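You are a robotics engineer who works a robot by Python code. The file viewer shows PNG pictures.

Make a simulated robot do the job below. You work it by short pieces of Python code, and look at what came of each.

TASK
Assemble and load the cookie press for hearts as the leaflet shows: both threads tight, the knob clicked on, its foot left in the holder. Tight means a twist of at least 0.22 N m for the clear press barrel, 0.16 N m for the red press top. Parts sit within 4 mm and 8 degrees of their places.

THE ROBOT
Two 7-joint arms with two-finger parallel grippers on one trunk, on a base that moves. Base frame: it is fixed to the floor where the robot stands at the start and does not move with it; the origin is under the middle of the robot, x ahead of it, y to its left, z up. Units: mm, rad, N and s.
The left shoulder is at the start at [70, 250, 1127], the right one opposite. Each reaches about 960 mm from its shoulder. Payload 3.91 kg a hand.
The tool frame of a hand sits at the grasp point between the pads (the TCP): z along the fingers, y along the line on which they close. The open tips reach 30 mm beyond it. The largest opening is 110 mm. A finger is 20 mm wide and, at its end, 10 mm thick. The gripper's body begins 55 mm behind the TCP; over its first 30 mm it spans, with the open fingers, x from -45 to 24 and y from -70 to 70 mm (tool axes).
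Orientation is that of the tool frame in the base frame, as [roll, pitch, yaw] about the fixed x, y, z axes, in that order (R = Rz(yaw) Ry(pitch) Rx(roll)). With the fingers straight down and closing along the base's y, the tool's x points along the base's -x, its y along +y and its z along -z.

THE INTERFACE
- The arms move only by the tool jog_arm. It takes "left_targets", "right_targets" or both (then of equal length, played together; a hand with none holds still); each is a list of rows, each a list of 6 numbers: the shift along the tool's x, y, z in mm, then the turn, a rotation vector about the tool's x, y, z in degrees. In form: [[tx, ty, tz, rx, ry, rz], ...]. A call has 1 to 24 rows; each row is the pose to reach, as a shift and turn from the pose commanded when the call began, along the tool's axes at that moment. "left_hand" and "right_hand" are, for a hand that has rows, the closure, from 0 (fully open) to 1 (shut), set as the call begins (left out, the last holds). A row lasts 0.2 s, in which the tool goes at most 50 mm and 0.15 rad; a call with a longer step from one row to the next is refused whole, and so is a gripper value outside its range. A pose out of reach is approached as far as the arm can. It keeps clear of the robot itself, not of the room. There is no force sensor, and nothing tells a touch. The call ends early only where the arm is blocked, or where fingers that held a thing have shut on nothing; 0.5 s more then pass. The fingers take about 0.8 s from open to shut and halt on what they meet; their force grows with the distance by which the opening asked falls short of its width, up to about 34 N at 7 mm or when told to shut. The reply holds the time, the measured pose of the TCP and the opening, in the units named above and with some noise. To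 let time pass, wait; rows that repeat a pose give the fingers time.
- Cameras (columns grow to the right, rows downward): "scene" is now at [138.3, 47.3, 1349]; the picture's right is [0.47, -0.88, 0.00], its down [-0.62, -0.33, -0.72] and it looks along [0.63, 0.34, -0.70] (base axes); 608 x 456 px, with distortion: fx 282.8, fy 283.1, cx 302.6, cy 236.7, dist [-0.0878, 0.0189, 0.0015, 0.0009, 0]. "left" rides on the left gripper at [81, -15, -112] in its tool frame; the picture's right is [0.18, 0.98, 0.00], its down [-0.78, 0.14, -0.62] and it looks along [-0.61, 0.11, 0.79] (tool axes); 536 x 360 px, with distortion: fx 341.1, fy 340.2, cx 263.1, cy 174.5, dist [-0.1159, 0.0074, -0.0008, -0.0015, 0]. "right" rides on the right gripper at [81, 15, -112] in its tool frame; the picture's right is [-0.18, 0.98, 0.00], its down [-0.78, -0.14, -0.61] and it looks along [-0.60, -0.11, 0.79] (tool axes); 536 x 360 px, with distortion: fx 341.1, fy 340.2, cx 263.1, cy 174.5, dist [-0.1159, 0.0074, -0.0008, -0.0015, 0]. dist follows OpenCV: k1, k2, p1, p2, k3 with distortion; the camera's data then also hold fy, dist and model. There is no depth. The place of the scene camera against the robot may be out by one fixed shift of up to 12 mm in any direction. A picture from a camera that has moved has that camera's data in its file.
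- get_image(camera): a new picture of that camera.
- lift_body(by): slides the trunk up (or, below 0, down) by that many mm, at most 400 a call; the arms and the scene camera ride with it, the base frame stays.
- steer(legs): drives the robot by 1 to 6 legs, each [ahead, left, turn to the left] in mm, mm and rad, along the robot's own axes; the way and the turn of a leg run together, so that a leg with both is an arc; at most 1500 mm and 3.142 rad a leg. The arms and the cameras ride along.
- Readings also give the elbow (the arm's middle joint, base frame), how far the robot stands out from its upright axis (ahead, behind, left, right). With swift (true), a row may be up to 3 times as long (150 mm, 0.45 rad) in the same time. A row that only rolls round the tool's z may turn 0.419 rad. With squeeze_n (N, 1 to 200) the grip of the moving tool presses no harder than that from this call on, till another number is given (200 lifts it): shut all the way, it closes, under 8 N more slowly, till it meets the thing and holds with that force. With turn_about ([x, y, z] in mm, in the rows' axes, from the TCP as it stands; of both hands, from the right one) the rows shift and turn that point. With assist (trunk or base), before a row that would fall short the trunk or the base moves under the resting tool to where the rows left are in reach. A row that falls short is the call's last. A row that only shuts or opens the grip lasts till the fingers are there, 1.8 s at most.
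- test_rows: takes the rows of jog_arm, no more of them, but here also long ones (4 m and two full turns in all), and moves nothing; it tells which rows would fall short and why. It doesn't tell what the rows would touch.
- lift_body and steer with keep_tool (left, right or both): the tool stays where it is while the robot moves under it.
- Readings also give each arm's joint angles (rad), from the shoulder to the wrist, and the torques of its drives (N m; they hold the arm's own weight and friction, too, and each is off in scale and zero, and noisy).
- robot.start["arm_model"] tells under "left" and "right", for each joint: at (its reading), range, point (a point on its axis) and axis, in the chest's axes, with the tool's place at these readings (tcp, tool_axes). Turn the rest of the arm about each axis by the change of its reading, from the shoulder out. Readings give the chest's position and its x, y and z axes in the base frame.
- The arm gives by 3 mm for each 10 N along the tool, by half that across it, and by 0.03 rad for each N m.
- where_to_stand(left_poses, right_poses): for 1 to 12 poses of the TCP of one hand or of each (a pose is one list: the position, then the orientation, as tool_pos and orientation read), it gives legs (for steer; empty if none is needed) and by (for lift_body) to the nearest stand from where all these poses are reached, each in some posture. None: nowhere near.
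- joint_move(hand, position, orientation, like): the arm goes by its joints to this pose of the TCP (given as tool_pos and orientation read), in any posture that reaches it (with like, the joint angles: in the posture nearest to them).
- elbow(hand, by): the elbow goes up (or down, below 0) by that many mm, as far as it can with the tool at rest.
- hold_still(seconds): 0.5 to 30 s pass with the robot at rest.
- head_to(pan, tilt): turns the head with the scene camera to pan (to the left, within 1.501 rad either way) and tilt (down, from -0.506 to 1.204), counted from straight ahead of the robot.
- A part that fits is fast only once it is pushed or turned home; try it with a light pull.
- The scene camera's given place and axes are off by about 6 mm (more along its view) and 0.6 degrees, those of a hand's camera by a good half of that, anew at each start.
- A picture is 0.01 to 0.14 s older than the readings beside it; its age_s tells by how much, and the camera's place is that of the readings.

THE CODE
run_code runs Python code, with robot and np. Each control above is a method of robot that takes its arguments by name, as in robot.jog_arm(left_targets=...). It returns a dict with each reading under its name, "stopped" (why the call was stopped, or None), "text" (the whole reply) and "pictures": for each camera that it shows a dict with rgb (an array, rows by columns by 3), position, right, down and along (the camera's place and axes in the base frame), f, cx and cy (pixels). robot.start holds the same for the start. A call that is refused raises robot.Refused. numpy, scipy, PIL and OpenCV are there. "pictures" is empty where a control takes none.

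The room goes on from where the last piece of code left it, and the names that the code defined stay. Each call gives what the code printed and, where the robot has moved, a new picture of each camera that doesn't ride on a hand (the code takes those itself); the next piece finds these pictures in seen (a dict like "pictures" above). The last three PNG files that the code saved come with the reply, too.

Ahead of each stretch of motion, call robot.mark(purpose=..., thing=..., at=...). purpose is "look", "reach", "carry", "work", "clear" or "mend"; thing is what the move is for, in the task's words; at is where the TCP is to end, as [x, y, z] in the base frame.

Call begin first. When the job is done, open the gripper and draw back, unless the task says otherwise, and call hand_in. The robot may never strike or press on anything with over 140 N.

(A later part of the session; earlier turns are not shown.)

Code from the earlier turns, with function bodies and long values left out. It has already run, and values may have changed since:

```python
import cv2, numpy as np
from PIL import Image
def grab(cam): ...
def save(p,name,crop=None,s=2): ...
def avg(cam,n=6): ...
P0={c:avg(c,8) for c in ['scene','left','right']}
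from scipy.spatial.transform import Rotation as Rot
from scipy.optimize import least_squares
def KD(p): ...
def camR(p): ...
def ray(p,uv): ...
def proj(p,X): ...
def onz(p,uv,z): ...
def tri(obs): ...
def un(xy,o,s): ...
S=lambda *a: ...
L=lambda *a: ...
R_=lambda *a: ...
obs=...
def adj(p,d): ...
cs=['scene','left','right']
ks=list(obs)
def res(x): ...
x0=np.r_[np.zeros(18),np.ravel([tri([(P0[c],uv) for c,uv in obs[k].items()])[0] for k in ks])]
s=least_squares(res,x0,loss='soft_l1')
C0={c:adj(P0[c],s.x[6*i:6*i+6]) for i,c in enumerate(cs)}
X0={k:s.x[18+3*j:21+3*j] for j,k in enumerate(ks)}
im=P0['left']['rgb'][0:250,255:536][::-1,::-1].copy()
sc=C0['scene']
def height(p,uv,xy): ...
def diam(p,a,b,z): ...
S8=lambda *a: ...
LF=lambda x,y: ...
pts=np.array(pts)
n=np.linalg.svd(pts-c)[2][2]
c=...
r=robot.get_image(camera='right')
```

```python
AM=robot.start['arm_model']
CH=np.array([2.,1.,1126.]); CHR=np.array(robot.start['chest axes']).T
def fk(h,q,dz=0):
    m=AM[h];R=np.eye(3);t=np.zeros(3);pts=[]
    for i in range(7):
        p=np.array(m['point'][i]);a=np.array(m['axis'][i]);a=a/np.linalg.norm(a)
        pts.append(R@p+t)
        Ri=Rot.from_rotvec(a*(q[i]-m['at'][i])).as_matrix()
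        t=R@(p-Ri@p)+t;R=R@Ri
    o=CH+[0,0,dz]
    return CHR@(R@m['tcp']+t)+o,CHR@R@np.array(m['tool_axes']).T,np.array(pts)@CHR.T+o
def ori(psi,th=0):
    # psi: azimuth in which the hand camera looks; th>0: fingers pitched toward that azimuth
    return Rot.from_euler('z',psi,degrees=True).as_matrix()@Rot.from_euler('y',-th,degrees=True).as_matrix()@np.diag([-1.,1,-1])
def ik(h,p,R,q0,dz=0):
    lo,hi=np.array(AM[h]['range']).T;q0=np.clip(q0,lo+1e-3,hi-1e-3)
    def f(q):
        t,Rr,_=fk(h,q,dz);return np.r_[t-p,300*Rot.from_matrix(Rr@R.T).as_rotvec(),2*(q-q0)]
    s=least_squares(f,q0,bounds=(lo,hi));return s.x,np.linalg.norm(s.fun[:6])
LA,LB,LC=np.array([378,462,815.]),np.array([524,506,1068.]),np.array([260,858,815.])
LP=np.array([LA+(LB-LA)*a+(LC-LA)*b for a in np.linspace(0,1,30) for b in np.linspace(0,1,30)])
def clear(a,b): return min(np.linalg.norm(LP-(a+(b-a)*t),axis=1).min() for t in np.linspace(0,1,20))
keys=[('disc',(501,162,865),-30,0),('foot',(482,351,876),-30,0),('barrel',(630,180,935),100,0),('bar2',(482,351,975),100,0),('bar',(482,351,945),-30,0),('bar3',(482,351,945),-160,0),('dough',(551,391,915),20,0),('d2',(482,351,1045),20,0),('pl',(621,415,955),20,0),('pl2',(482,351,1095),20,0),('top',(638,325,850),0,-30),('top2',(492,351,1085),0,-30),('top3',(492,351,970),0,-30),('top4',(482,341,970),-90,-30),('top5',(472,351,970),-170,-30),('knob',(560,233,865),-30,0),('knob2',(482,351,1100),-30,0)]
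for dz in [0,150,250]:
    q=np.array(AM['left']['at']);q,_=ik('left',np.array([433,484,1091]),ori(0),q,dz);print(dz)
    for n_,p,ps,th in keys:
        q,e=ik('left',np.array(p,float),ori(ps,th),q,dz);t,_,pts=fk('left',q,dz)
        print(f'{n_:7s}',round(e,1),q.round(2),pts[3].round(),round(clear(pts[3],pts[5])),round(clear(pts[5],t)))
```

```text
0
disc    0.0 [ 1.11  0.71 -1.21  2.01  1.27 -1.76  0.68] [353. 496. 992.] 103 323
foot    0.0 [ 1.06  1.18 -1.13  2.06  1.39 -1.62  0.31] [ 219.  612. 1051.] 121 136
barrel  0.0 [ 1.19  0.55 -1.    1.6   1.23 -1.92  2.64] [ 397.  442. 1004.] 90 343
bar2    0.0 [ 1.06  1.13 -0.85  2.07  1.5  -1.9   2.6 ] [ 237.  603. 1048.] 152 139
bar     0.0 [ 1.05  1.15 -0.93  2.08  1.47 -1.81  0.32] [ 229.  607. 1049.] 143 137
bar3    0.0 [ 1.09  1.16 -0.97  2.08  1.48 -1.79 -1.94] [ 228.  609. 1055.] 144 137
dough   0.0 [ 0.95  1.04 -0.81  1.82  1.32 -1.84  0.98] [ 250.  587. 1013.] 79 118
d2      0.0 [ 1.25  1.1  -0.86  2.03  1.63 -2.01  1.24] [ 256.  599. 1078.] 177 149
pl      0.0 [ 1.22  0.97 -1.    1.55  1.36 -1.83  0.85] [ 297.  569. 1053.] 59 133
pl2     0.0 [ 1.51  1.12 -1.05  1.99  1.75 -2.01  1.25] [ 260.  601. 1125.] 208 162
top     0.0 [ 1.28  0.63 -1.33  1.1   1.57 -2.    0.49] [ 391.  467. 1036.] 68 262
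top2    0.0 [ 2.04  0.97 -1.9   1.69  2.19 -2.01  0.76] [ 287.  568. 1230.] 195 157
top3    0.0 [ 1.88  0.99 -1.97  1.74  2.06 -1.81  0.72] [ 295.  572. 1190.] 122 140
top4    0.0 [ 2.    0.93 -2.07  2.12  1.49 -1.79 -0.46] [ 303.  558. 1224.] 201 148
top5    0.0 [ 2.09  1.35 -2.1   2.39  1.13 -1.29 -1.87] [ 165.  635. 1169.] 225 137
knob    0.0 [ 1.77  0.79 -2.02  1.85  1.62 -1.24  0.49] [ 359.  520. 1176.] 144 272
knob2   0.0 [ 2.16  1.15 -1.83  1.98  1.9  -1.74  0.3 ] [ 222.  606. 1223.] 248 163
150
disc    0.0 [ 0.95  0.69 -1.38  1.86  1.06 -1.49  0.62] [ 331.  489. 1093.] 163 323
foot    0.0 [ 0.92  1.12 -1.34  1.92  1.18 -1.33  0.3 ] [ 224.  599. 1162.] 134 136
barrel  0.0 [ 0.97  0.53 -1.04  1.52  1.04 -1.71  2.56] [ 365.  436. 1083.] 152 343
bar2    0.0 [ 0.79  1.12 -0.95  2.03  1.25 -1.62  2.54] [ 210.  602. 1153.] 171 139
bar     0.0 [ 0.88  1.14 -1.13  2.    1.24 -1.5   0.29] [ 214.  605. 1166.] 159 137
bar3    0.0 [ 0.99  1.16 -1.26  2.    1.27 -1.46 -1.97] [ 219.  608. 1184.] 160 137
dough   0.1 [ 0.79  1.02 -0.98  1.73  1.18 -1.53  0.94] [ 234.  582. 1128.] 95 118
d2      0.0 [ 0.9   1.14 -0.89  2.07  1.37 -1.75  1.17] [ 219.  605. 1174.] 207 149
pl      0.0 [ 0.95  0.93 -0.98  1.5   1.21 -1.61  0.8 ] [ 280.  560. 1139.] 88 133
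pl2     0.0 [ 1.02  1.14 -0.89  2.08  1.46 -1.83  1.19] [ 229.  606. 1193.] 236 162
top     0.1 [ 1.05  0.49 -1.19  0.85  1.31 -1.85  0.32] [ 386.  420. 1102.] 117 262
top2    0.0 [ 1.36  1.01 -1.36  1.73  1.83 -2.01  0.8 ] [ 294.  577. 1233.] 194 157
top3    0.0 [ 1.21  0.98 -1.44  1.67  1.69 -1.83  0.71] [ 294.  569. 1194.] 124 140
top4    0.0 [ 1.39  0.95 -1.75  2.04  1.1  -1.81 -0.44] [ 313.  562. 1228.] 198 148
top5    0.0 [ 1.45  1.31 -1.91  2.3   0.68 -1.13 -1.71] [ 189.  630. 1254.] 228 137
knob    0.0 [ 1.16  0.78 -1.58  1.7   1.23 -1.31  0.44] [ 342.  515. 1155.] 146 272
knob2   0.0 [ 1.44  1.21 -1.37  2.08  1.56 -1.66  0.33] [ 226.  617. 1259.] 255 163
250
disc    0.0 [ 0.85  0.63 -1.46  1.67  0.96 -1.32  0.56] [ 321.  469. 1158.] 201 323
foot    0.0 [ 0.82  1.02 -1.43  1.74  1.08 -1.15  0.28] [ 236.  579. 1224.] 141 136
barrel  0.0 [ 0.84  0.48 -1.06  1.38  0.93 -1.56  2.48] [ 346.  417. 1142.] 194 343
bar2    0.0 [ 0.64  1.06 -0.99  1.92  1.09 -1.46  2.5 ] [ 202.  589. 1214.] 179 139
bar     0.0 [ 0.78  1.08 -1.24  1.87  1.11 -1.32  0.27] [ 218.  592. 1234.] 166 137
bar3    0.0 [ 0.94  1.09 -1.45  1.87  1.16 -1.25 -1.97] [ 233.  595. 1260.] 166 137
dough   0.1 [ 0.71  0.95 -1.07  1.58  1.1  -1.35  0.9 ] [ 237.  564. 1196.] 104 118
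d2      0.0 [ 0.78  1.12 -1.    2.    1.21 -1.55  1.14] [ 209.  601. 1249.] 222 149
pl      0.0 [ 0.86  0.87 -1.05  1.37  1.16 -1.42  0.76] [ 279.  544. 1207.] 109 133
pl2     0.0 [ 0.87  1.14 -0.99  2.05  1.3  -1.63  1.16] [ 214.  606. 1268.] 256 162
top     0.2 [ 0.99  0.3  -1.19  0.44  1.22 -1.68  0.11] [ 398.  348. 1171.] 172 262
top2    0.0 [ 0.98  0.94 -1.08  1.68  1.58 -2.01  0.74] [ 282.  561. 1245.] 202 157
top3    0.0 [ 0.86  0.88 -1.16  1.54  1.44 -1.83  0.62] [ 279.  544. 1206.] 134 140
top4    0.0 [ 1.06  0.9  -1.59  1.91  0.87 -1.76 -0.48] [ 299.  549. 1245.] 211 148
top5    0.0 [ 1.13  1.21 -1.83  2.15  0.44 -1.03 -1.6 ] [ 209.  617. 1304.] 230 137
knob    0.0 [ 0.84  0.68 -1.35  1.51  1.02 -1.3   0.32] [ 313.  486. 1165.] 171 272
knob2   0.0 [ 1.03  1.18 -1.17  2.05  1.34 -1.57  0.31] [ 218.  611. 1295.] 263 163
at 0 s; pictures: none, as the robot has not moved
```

```python
from scipy.spatial.transform import Slerp
def mount(h):
    s=1 if h=='left' else -1
    a=np.array([-0.605,0.110*s,0.7886]);a/=np.linalg.norm(a)
    r=np.cross([0,0,1.],a)*-1;r/=np.linalg.norm(r)
    return np.array([81,-14.7*s,-112.]),np.array([r,np.cross(a,r),a]).T
print(mount('left'),mount('right'))
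def toolpose(p,h):
    t,M=mount(h);R=camR(p)@M.T;return p['position']-R@t,R
LOG=[];VIEWS={}
def rpy(R): return Rot.from_matrix(R).as_euler('xyz')
def show(r,hs=('left',)):
    LOG.append({k:v for k,v in r.items() if k!='pictures'})
    print('t',r.get('clock'),'stopped',r['stopped'],'chest',r.get('chest position'))
    for h in hs: print(h,r[h+'_tool_pos'],r[h+'_orientation'],'w',r[h+'_width'],'\n  q',r[h+'_joint angles'],'\n  tau',r[h+'_joint torques'],'elbow',r[h+'_elbow'])
def look(name,cams=('left','right','scene'),n=4):
    VIEWS[name]={c:avg(c,n) for c in cams};return VIEWS[name]
VIEWS['start']=P0
CMD={h:[toolpose(P0[h],h)[0],ori(0)] for h in ['left','right']}
print(CMD,[toolpose(P0[h],h)[1] for h in CMD])
robot.mark(purpose='reach',thing='heart disc',at=[433,484,1091])
r=robot.lift_body(by=200,keep_tool='both');show(r,['left','right']);print(r['text'],r['pictures'].keys())
V=look('lifted')
for h in CMD: print(toolpose(V[h],h))
```

```text
(array([  81. ,  -14.7, -112. ]), array([[ 0.179, -0.776, -0.605],
       [ 0.984,  0.141,  0.11 ],
       [-0.   , -0.615,  0.789]])) (array([  81. ,   14.7, -112. ]), array([[-0.179, -0.776, -0.605],
       [ 0.984, -0.141, -0.11 ],
       [-0.   , -0.615,  0.789]]))
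{'left': [array([ 433.174,  484.314, 1090.883]), array([[-1.,  0.,  0.],
       [ 0.,  1.,  0.],
       [ 0.,  0., -1.]])], 'right': [array([ 417.119,   85.238, 1120.909]), array([[-1.,  0.,  0.],
       [ 0.,  1.,  0.],
       [ 0.,  0., -1.]])]} [array([[-1., -0., -0.],
       [-0.,  1., -0.],
       [ 0., -0., -1.]]), array([[-1.   , -0.001,  0.   ],
       [-0.001,  1.   , -0.   ],
       [-0.   , -0.   , -1.   ]])]
t 3.5 stopped None chest [1.9, 3.2, 1326.2]
left [432.5, 483.4, 1091.3] [-3.14, -0.002, 3.14] w 110.0 
  q [0.923, 1.538, -1.03, 2.066, 1.503, -1.485, 0.525] 
  tau [11.57, 14.67, 9.28, 0.99, 0.07, -0.04, -0.1] elbow [101.9, 649.1, 1317.1]
right [415.7, 84.4, 1120.2] [-3.139, -0.001, 3.14] w 110.3 
  q [1.326, 0.115, -1.386, 1.913, 1.388, -1.796, 1.754] 
  tau [20.21, -1.11, 10.17, 1.49, -0.01, 0.22, 0.09] elbow [457.1, -276.3, 1234.0]
clock: 3.5
left_tool_pos: [432.5, 483.4, 1091.3]
left_orientation: [-3.14, -0.002, 3.14]
left_width: 110.0
left_joint angles: [0.923, 1.538, -1.03, 2.066, 1.503, -1.485, 0.525]
left_joint torques: [11.57, 14.67, 9.28, 0.99, 0.07, -0.04, -0.1]
left_elbow: [101.9, 649.1, 1317.1]
right_tool_pos: [415.7, 84.4, 1120.2]
right_orientation: [-3.139, -0.001, 3.14]
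right_width: 110.3
right_joint angles: [1.326, 0.115, -1.386, 1.913, 1.388, -1.796, 1.754]
right_joint torques: [20.21, -1.11, 10.17, 1.49, -0.01, 0.22, 0.09]
right_elbow: [457.1, -276.3, 1234.0]
trunk travel left (down, up): [-762.0, 178.0]
robot x, y, heading: [0.9, 0.3, -0.004]
stands out: [532.0, 290.0, 724.0, 344.0]
chest position: [1.9, 3.2, 1326.2]
chest axes: [[1.0, 0.0, -0.003], [0.0, 1.0, -0.002], [0.003, 0.002, 1.0]]
head pan, tilt: [0.487, 0.768] dict_keys([])
(array([ 433.531,  484.686, 1089.851]), array([[-1.   , -0.   , -0.001],
       [-0.   ,  1.   , -0.002],
       [ 0.001, -0.002, -1.   ]]))
(array([ 416.331,   85.07 , 1120.422]), array([[-1.   ,  0.001, -0.001],
       [ 0.001,  1.   , -0.002],
       [ 0.001, -0.002, -1.   ]]))
at 3 s; pictures: scene
```

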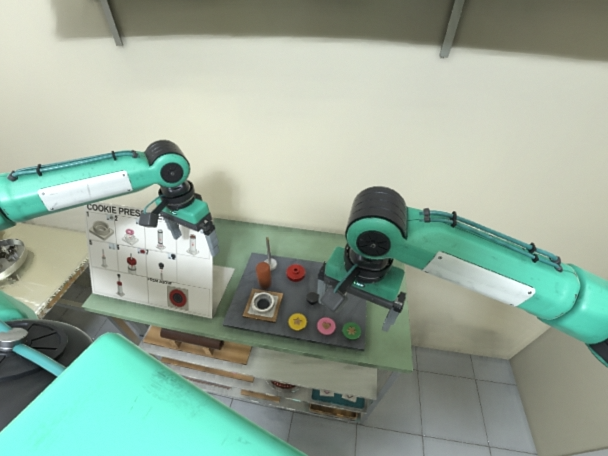

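```python
def plan(h,wps,n=None,v=35,w=0.12,rnd=0):
    # wps: list of (pos,R); eased path through them, corners rounded by rnd mm
    P=[np.array(CMD[h][0],float)]+[np.array(p,float) for p,_ in wps];Rs=[CMD[h][1]]
    for _,R in wps: Rs.append(Rs[-1] if R is None else R)
    d=[max(np.linalg.norm(P[i+1]-P[i])/v,Rot.from_matrix(Rs[i].T@Rs[i+1]).magnitude()/w,1e-3) for i in range(len(wps))]
    s=np.r_[0,np.cumsum(d)];N=n or int(min(24,max(2,np.ceil(s[-1])+1)))
    wt=np.ones(N)
    if N>=3: wt[0]=.55;wt[-1]=.45
    u=np.cumsum(wt)/wt.sum()*s[-1];u[-1]=s[-1]
    sl=Slerp(s,Rot.from_matrix(Rs));P=np.array(P)
    f=lambda t:np.array([np.interp(t,s,P[:,k]) for k in range(3)]).T
    out=[]
    for t in u:
        e=min(rnd/v,t,s[-1]-t)
        out.append((f(np.linspace(t-e,t+e,11)).mean(0),sl(t).as_matrix()))
    return out
def torows(h,path):
    p0,R0=CMD[h]
    return [[float(x) for x in np.r_[R0.T@(p-p0),np.degrees(Rot.from_matrix(R0.T@R).as_rotvec())]] for p,R in path]
def run(left=None,right=None,width=None,quiet=False,**kw):
    a=dict(kw);hs=[]
    for h,path in (('left',left),('right',right)):
        if path: a[h+'_targets']=torows(h,path);hs.append(h)
    if width is not None: a['left_hand']=float(np.clip(1-width/110,0,1))
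    r=robot.jog_arm(**a)
    for h,path in (('left',left),('right',right)):
        if path: CMD[h]=[path[-1][0].copy(),path[-1][1].copy()]
    show(r,hs)
    if r['stopped']: print('!!!',r['text'])
    for h in hs:
        p,R=toolpose(grab(h),h);print('  ',h,'at',p,'err',p-CMD[h][0],'mrad',1000*Rot.from_matrix(R@CMD[h][1].T).as_rotvec())
    return r
def test(h,path): print(robot.test_rows(**{h+'_targets':torows(h,path)})['text'])
pr=plan('right',[((425,28,1030),ori(80,56))],n=14)
pl=plan('left',[((462,345,1005),ori(-10))],n=14)
test('right',pr);test('left',pl)
robot.mark(purpose='reach',thing='heart disc',at=[462,345,1005])
r=run(pl,pr);print(r['pictures'].keys())
V=look('v1');save(V['left'],'l.png');save(V['right'],'r.png')
```

```text
every row is in reach
every row is in reach
t 7.4 stopped None chest [4.2, 1.1, 1325.7]
left [462.2, 342.6, 1006.1] [3.137, 0.0, 2.968] w 110.0 
  q [0.934, 1.187, -1.196, 2.103, 1.257, -1.496, 0.71] 
  tau [16.23, 10.21, 8.46, 2.62, -0.01, 0.06, -0.06] elbow [210.3, 613.3, 1232.7]
right [422.2, 26.6, 1030.1] [3.133, 0.978, -1.755] w 110.3 
  q [1.203, 0.7, -1.749, 2.183, 0.798, -0.45, 0.36] 
  tau [15.13, 2.68, 8.74, 4.88, -0.28, 0.89, 0.2] elbow [368.6, -491.3, 1208.4]
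   left at [ 460.948  341.942 1006.147] err [-1.052 -3.058  1.147] mrad [2.665 0.662 0.395]
   right at [ 423.428   26.897 1030.391] err [-1.572 -1.103  0.391] mrad [ 2.269  3.466 -4.843]
dict_keys([])
at 7 s; pictures: scene, l.png, r.png
```

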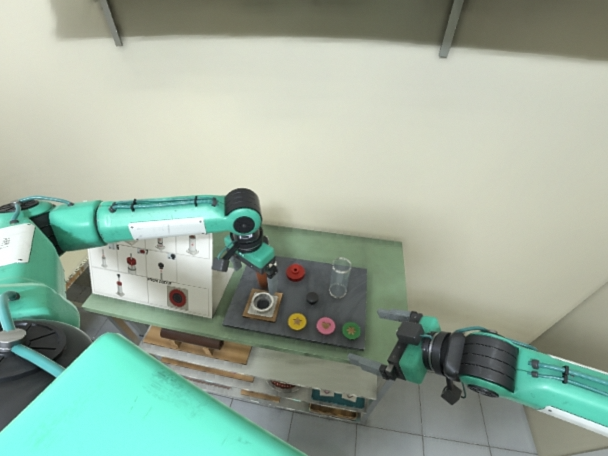

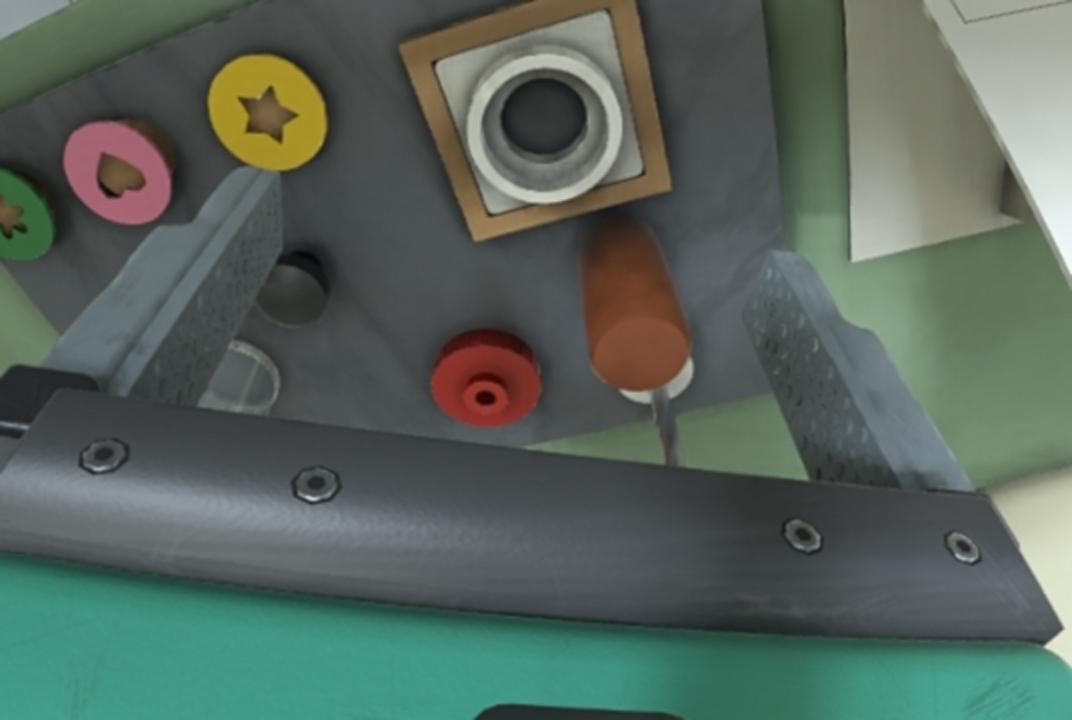

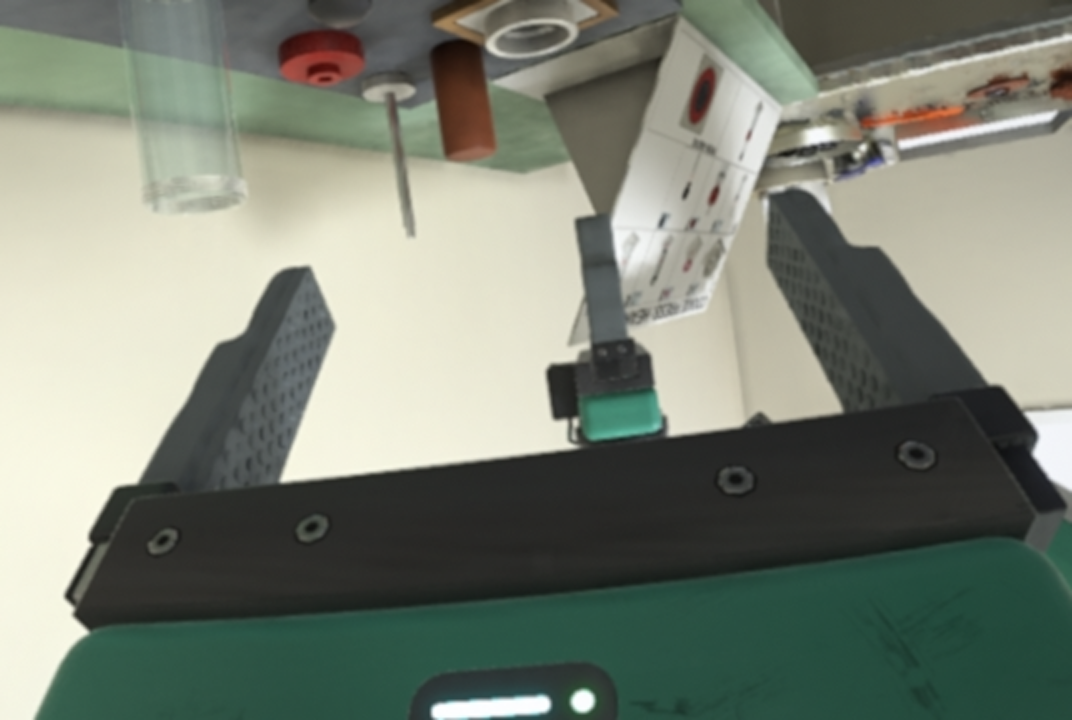

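```python
robot.mark(purpose='reach',thing='heart disc',at=[501,162,905])
r=run(plan('left',[((497,185,940),ori(-28)),((501,163,905),ori(-30))],rnd=20),width=70)
V=look('v2');save(V['left'],'l.png',None,3);save(V['right'],'r.png')
```

```text
t 9.5 stopped None chest [5.6, -0.4, 1326.5]
left [500.6, 160.1, 907.0] [3.141, 0.002, 2.617] w 70.1 
  q [0.93, 0.686, -1.379, 1.864, 1.035, -1.492, 0.627] 
  tau [21.21, 6.1, 8.95, 4.65, 0.01, 0.18, -0.13] elbow [327.1, 488.9, 1138.9]
   left at [501.07  160.234 906.568] err [ 0.07  -2.766  1.568] mrad [-0.731 -1.908 -1.481]
at 10 s; pictures: scene, l.png, r.png
```

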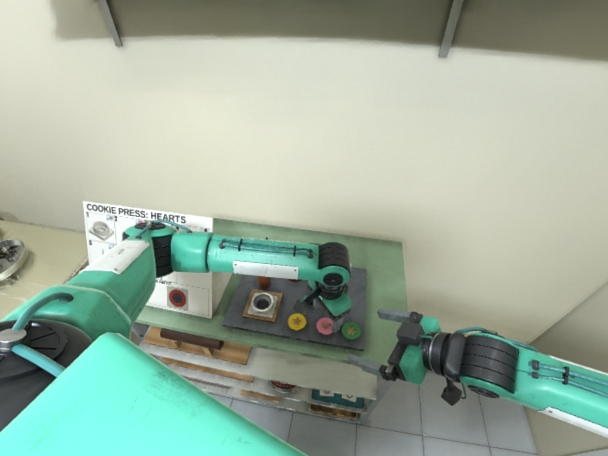

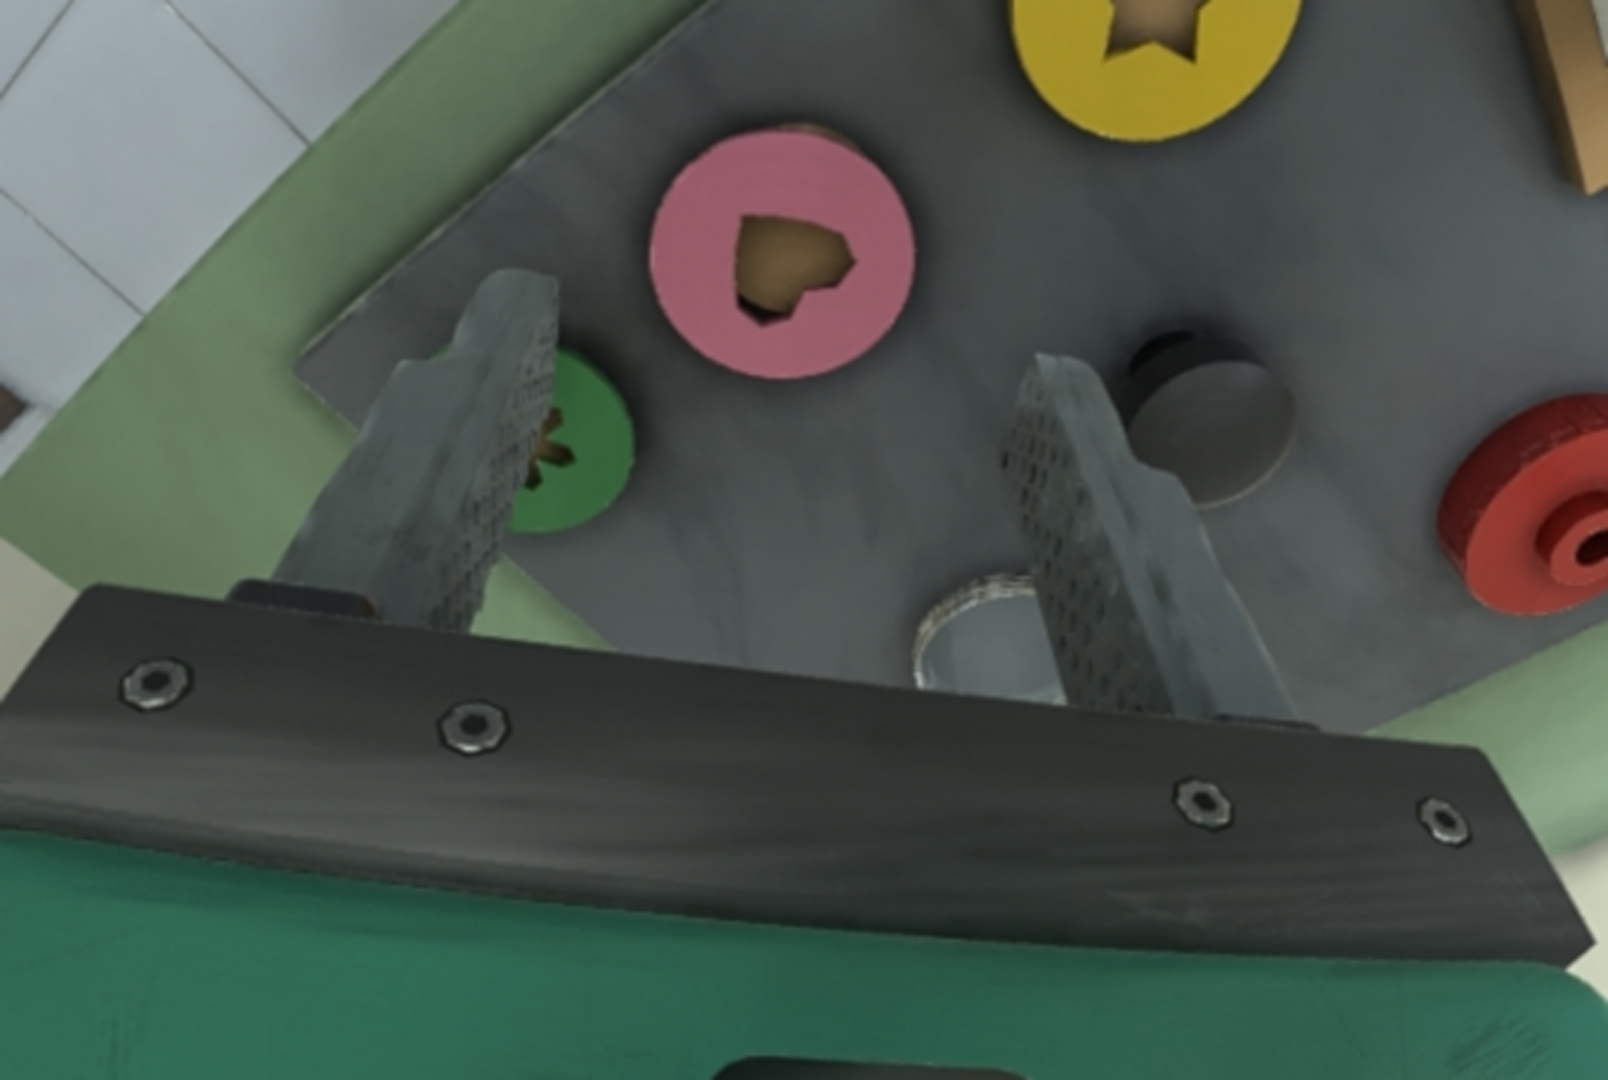

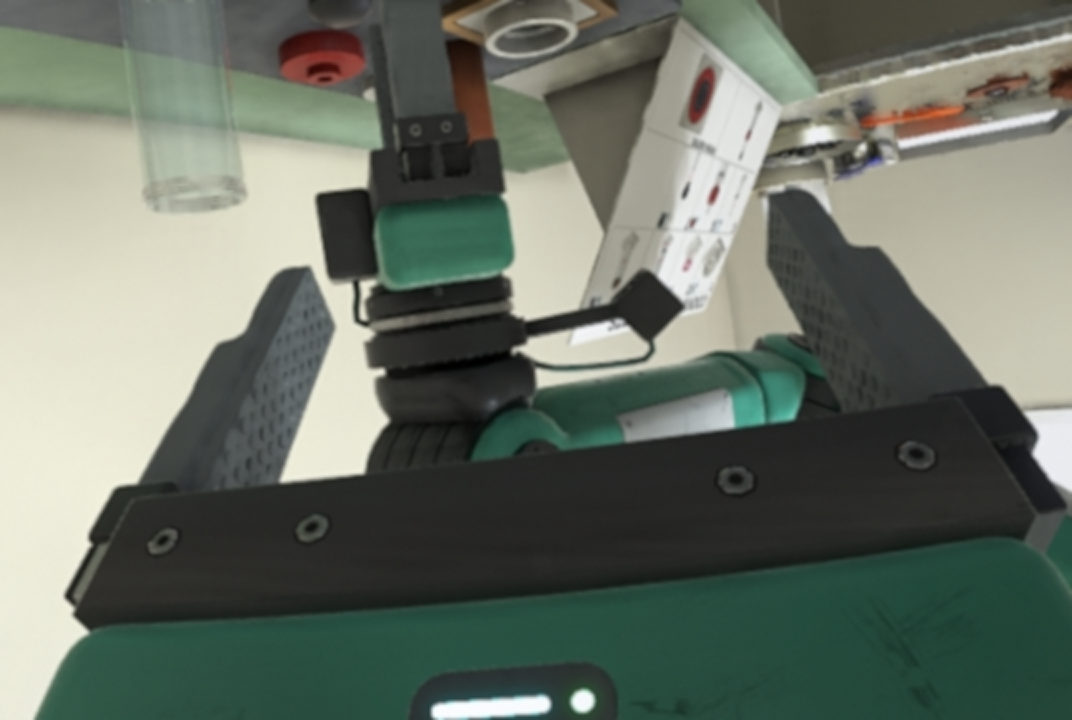

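```python
CAL={c:np.zeros(6) for c in ['left','right','scene']}
def cal(p,c,d=None):
    d=CAL[c] if d is None else d
    q=dict(p);R=camR(p);q['position']=p['position']+R@d[:3]
    q['right'],q['down'],q['along']=(R@Rot.from_rotvec(d[3:]/1000).as_matrix()).T;return q
def toolcam(p,h='left'):
    t,M=mount(h);q=dict(p);q['position']=t;q['right'],q['down'],q['along']=M.T;return q
def circ(c,r,a0=0,a1=360,n=72,R=np.eye(3)):
    a=np.radians(np.linspace(a0,a1,n));return np.array(c[:3])+(np.c_[np.cos(a),np.sin(a),0*a]*r)@R.T
def over(p,curves,crop,s,flip=False,gain=1):
    im=np.clip(p['rgb'][crop[1]:crop[3],crop[0]:crop[2]].astype(float)*gain,0,255).astype(np.uint8)
    im=cv2.resize(im,None,fx=s,fy=s,interpolation=cv2.INTER_CUBIC)
    cols=[(0,255,255),(255,0,255),(0,255,0),(255,255,0),(255,60,0),(0,80,255)]
    for i,X in enumerate(curves):
        X=np.array(X,float);X=X.reshape(-1,X.shape[-1]);uv=proj(p,X) if X.shape[1]==3 else X
        for u in (uv-crop[:2]+.5)*s-.5:
            if np.all(np.abs(u)<5000): cv2.circle(im,tuple(int(k) for k in np.round(u*16)),20,cols[i%6],-1,cv2.LINE_AA,4)
    return im[::-1,::-1].copy() if flip else im
def sv(ims,name):
    if not isinstance(ims,list): ims=[ims]
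    H=max(i.shape[0] for i in ims);Image.fromarray(np.hstack([np.pad(i,((0,H-i.shape[0]),(0,0),(0,0))) for i in ims])).save(name)
def line(a,b,n=15): return np.linspace(a,b,n)
def fing(w): return [np.r_[line([10,s*w/2,30],[-10,s*w/2,30],5),line([10,s*w/2,30],[10,s*w/2,-30],13),line([-10,s*w/2,30],[-10,s*w/2,-30],13)] for s in(-1,1)]
a=toolcam(VIEWS['start']['left']);b=toolcam(VIEWS['v2']['left'])
sv([over(a,fing(110),(90,70,160,170),10,gain=1.4),over(a,fing(110),(355,110,425,210),10)],'a.png')
sv([over(b,fing(70),(135,75,205,175),10,gain=1.8),over(b,fing(70),(320,105,390,205),10,gain=1.8)],'b.png')
```

```text
at 10 s; pictures: a.png, b.png
```

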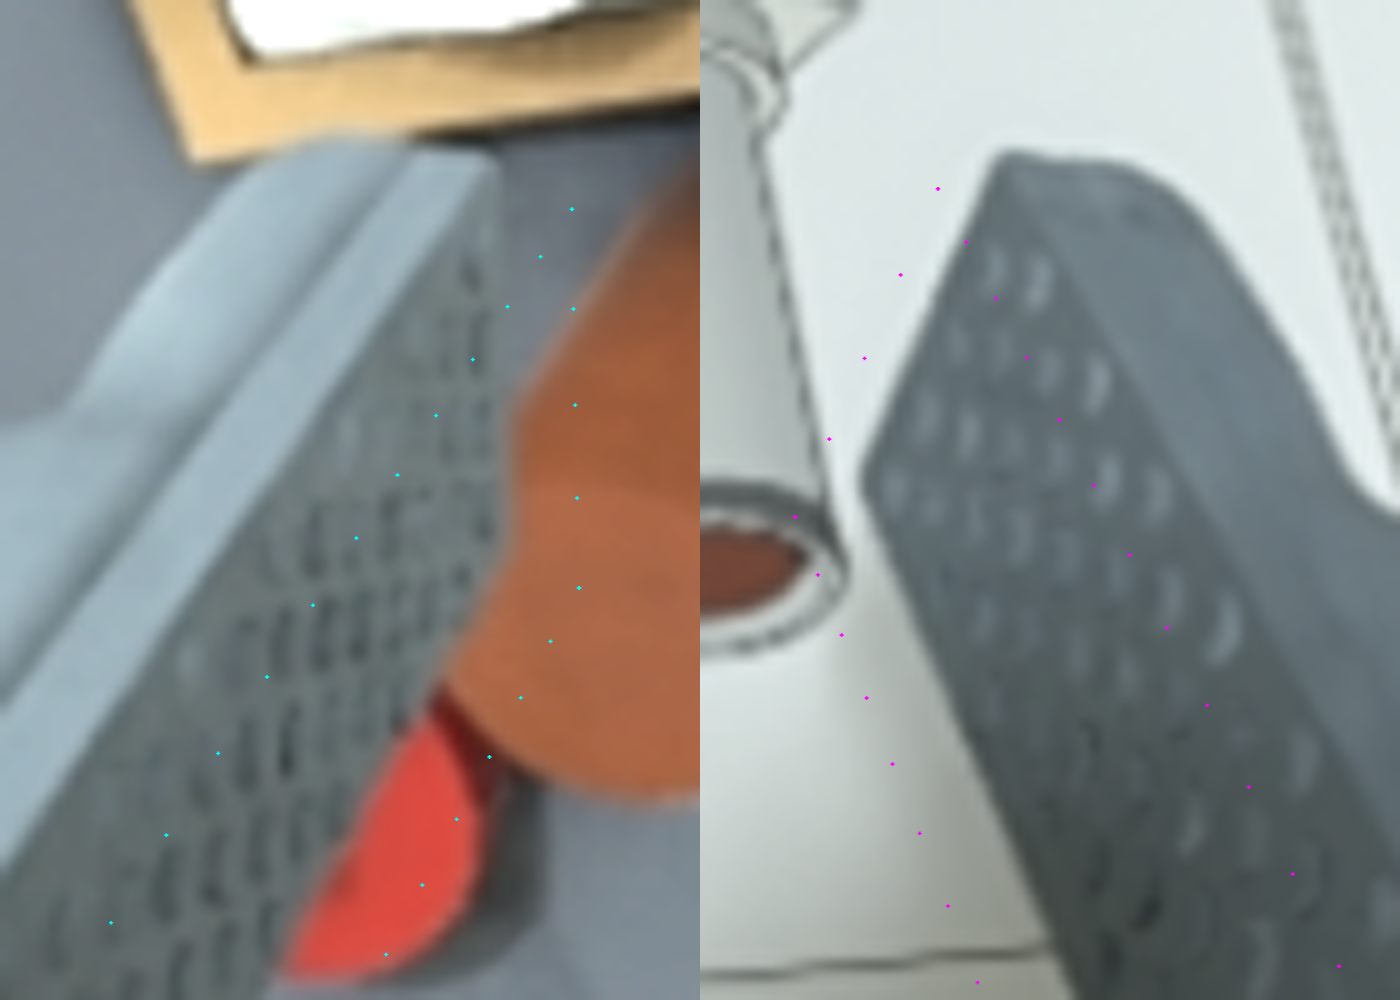

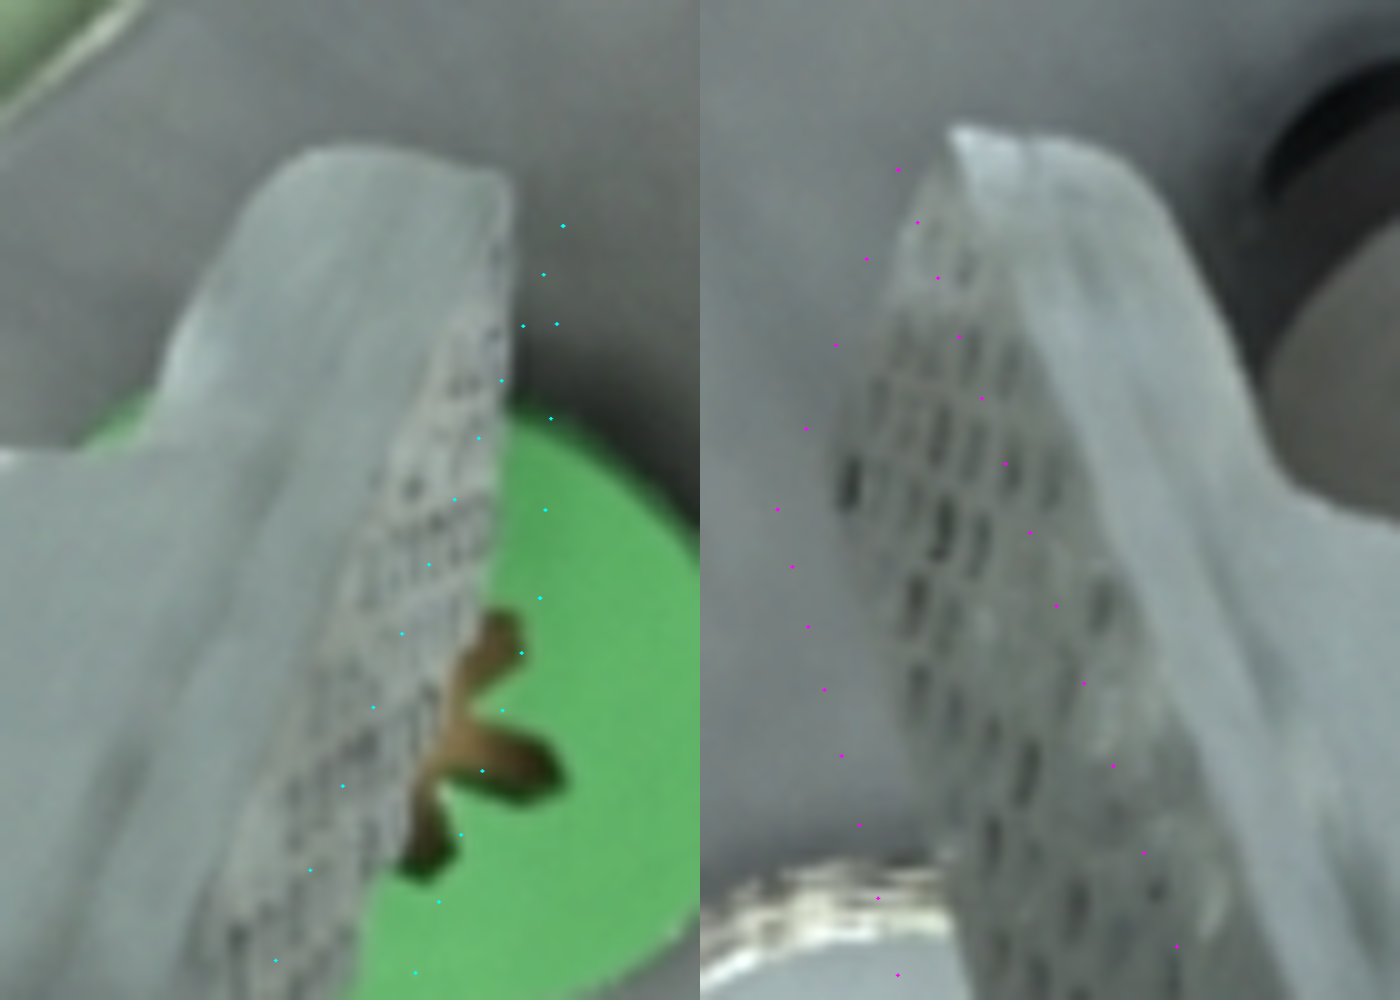

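```python
sv([over(VIEWS['v2']['left'],[],(205,30,315,140),10,gain=1.5)],'a.png')
sv([over(VIEWS['v1']['left'],[],(195,0,345,130),10,gain=1.2)],'b.png')
sv([over(VIEWS['v1']['right'],[],(130,0,330,130),7,gain=1.2)],'c.png')
```

```text
at 10 s; pictures: a.png, b.png, c.png
```

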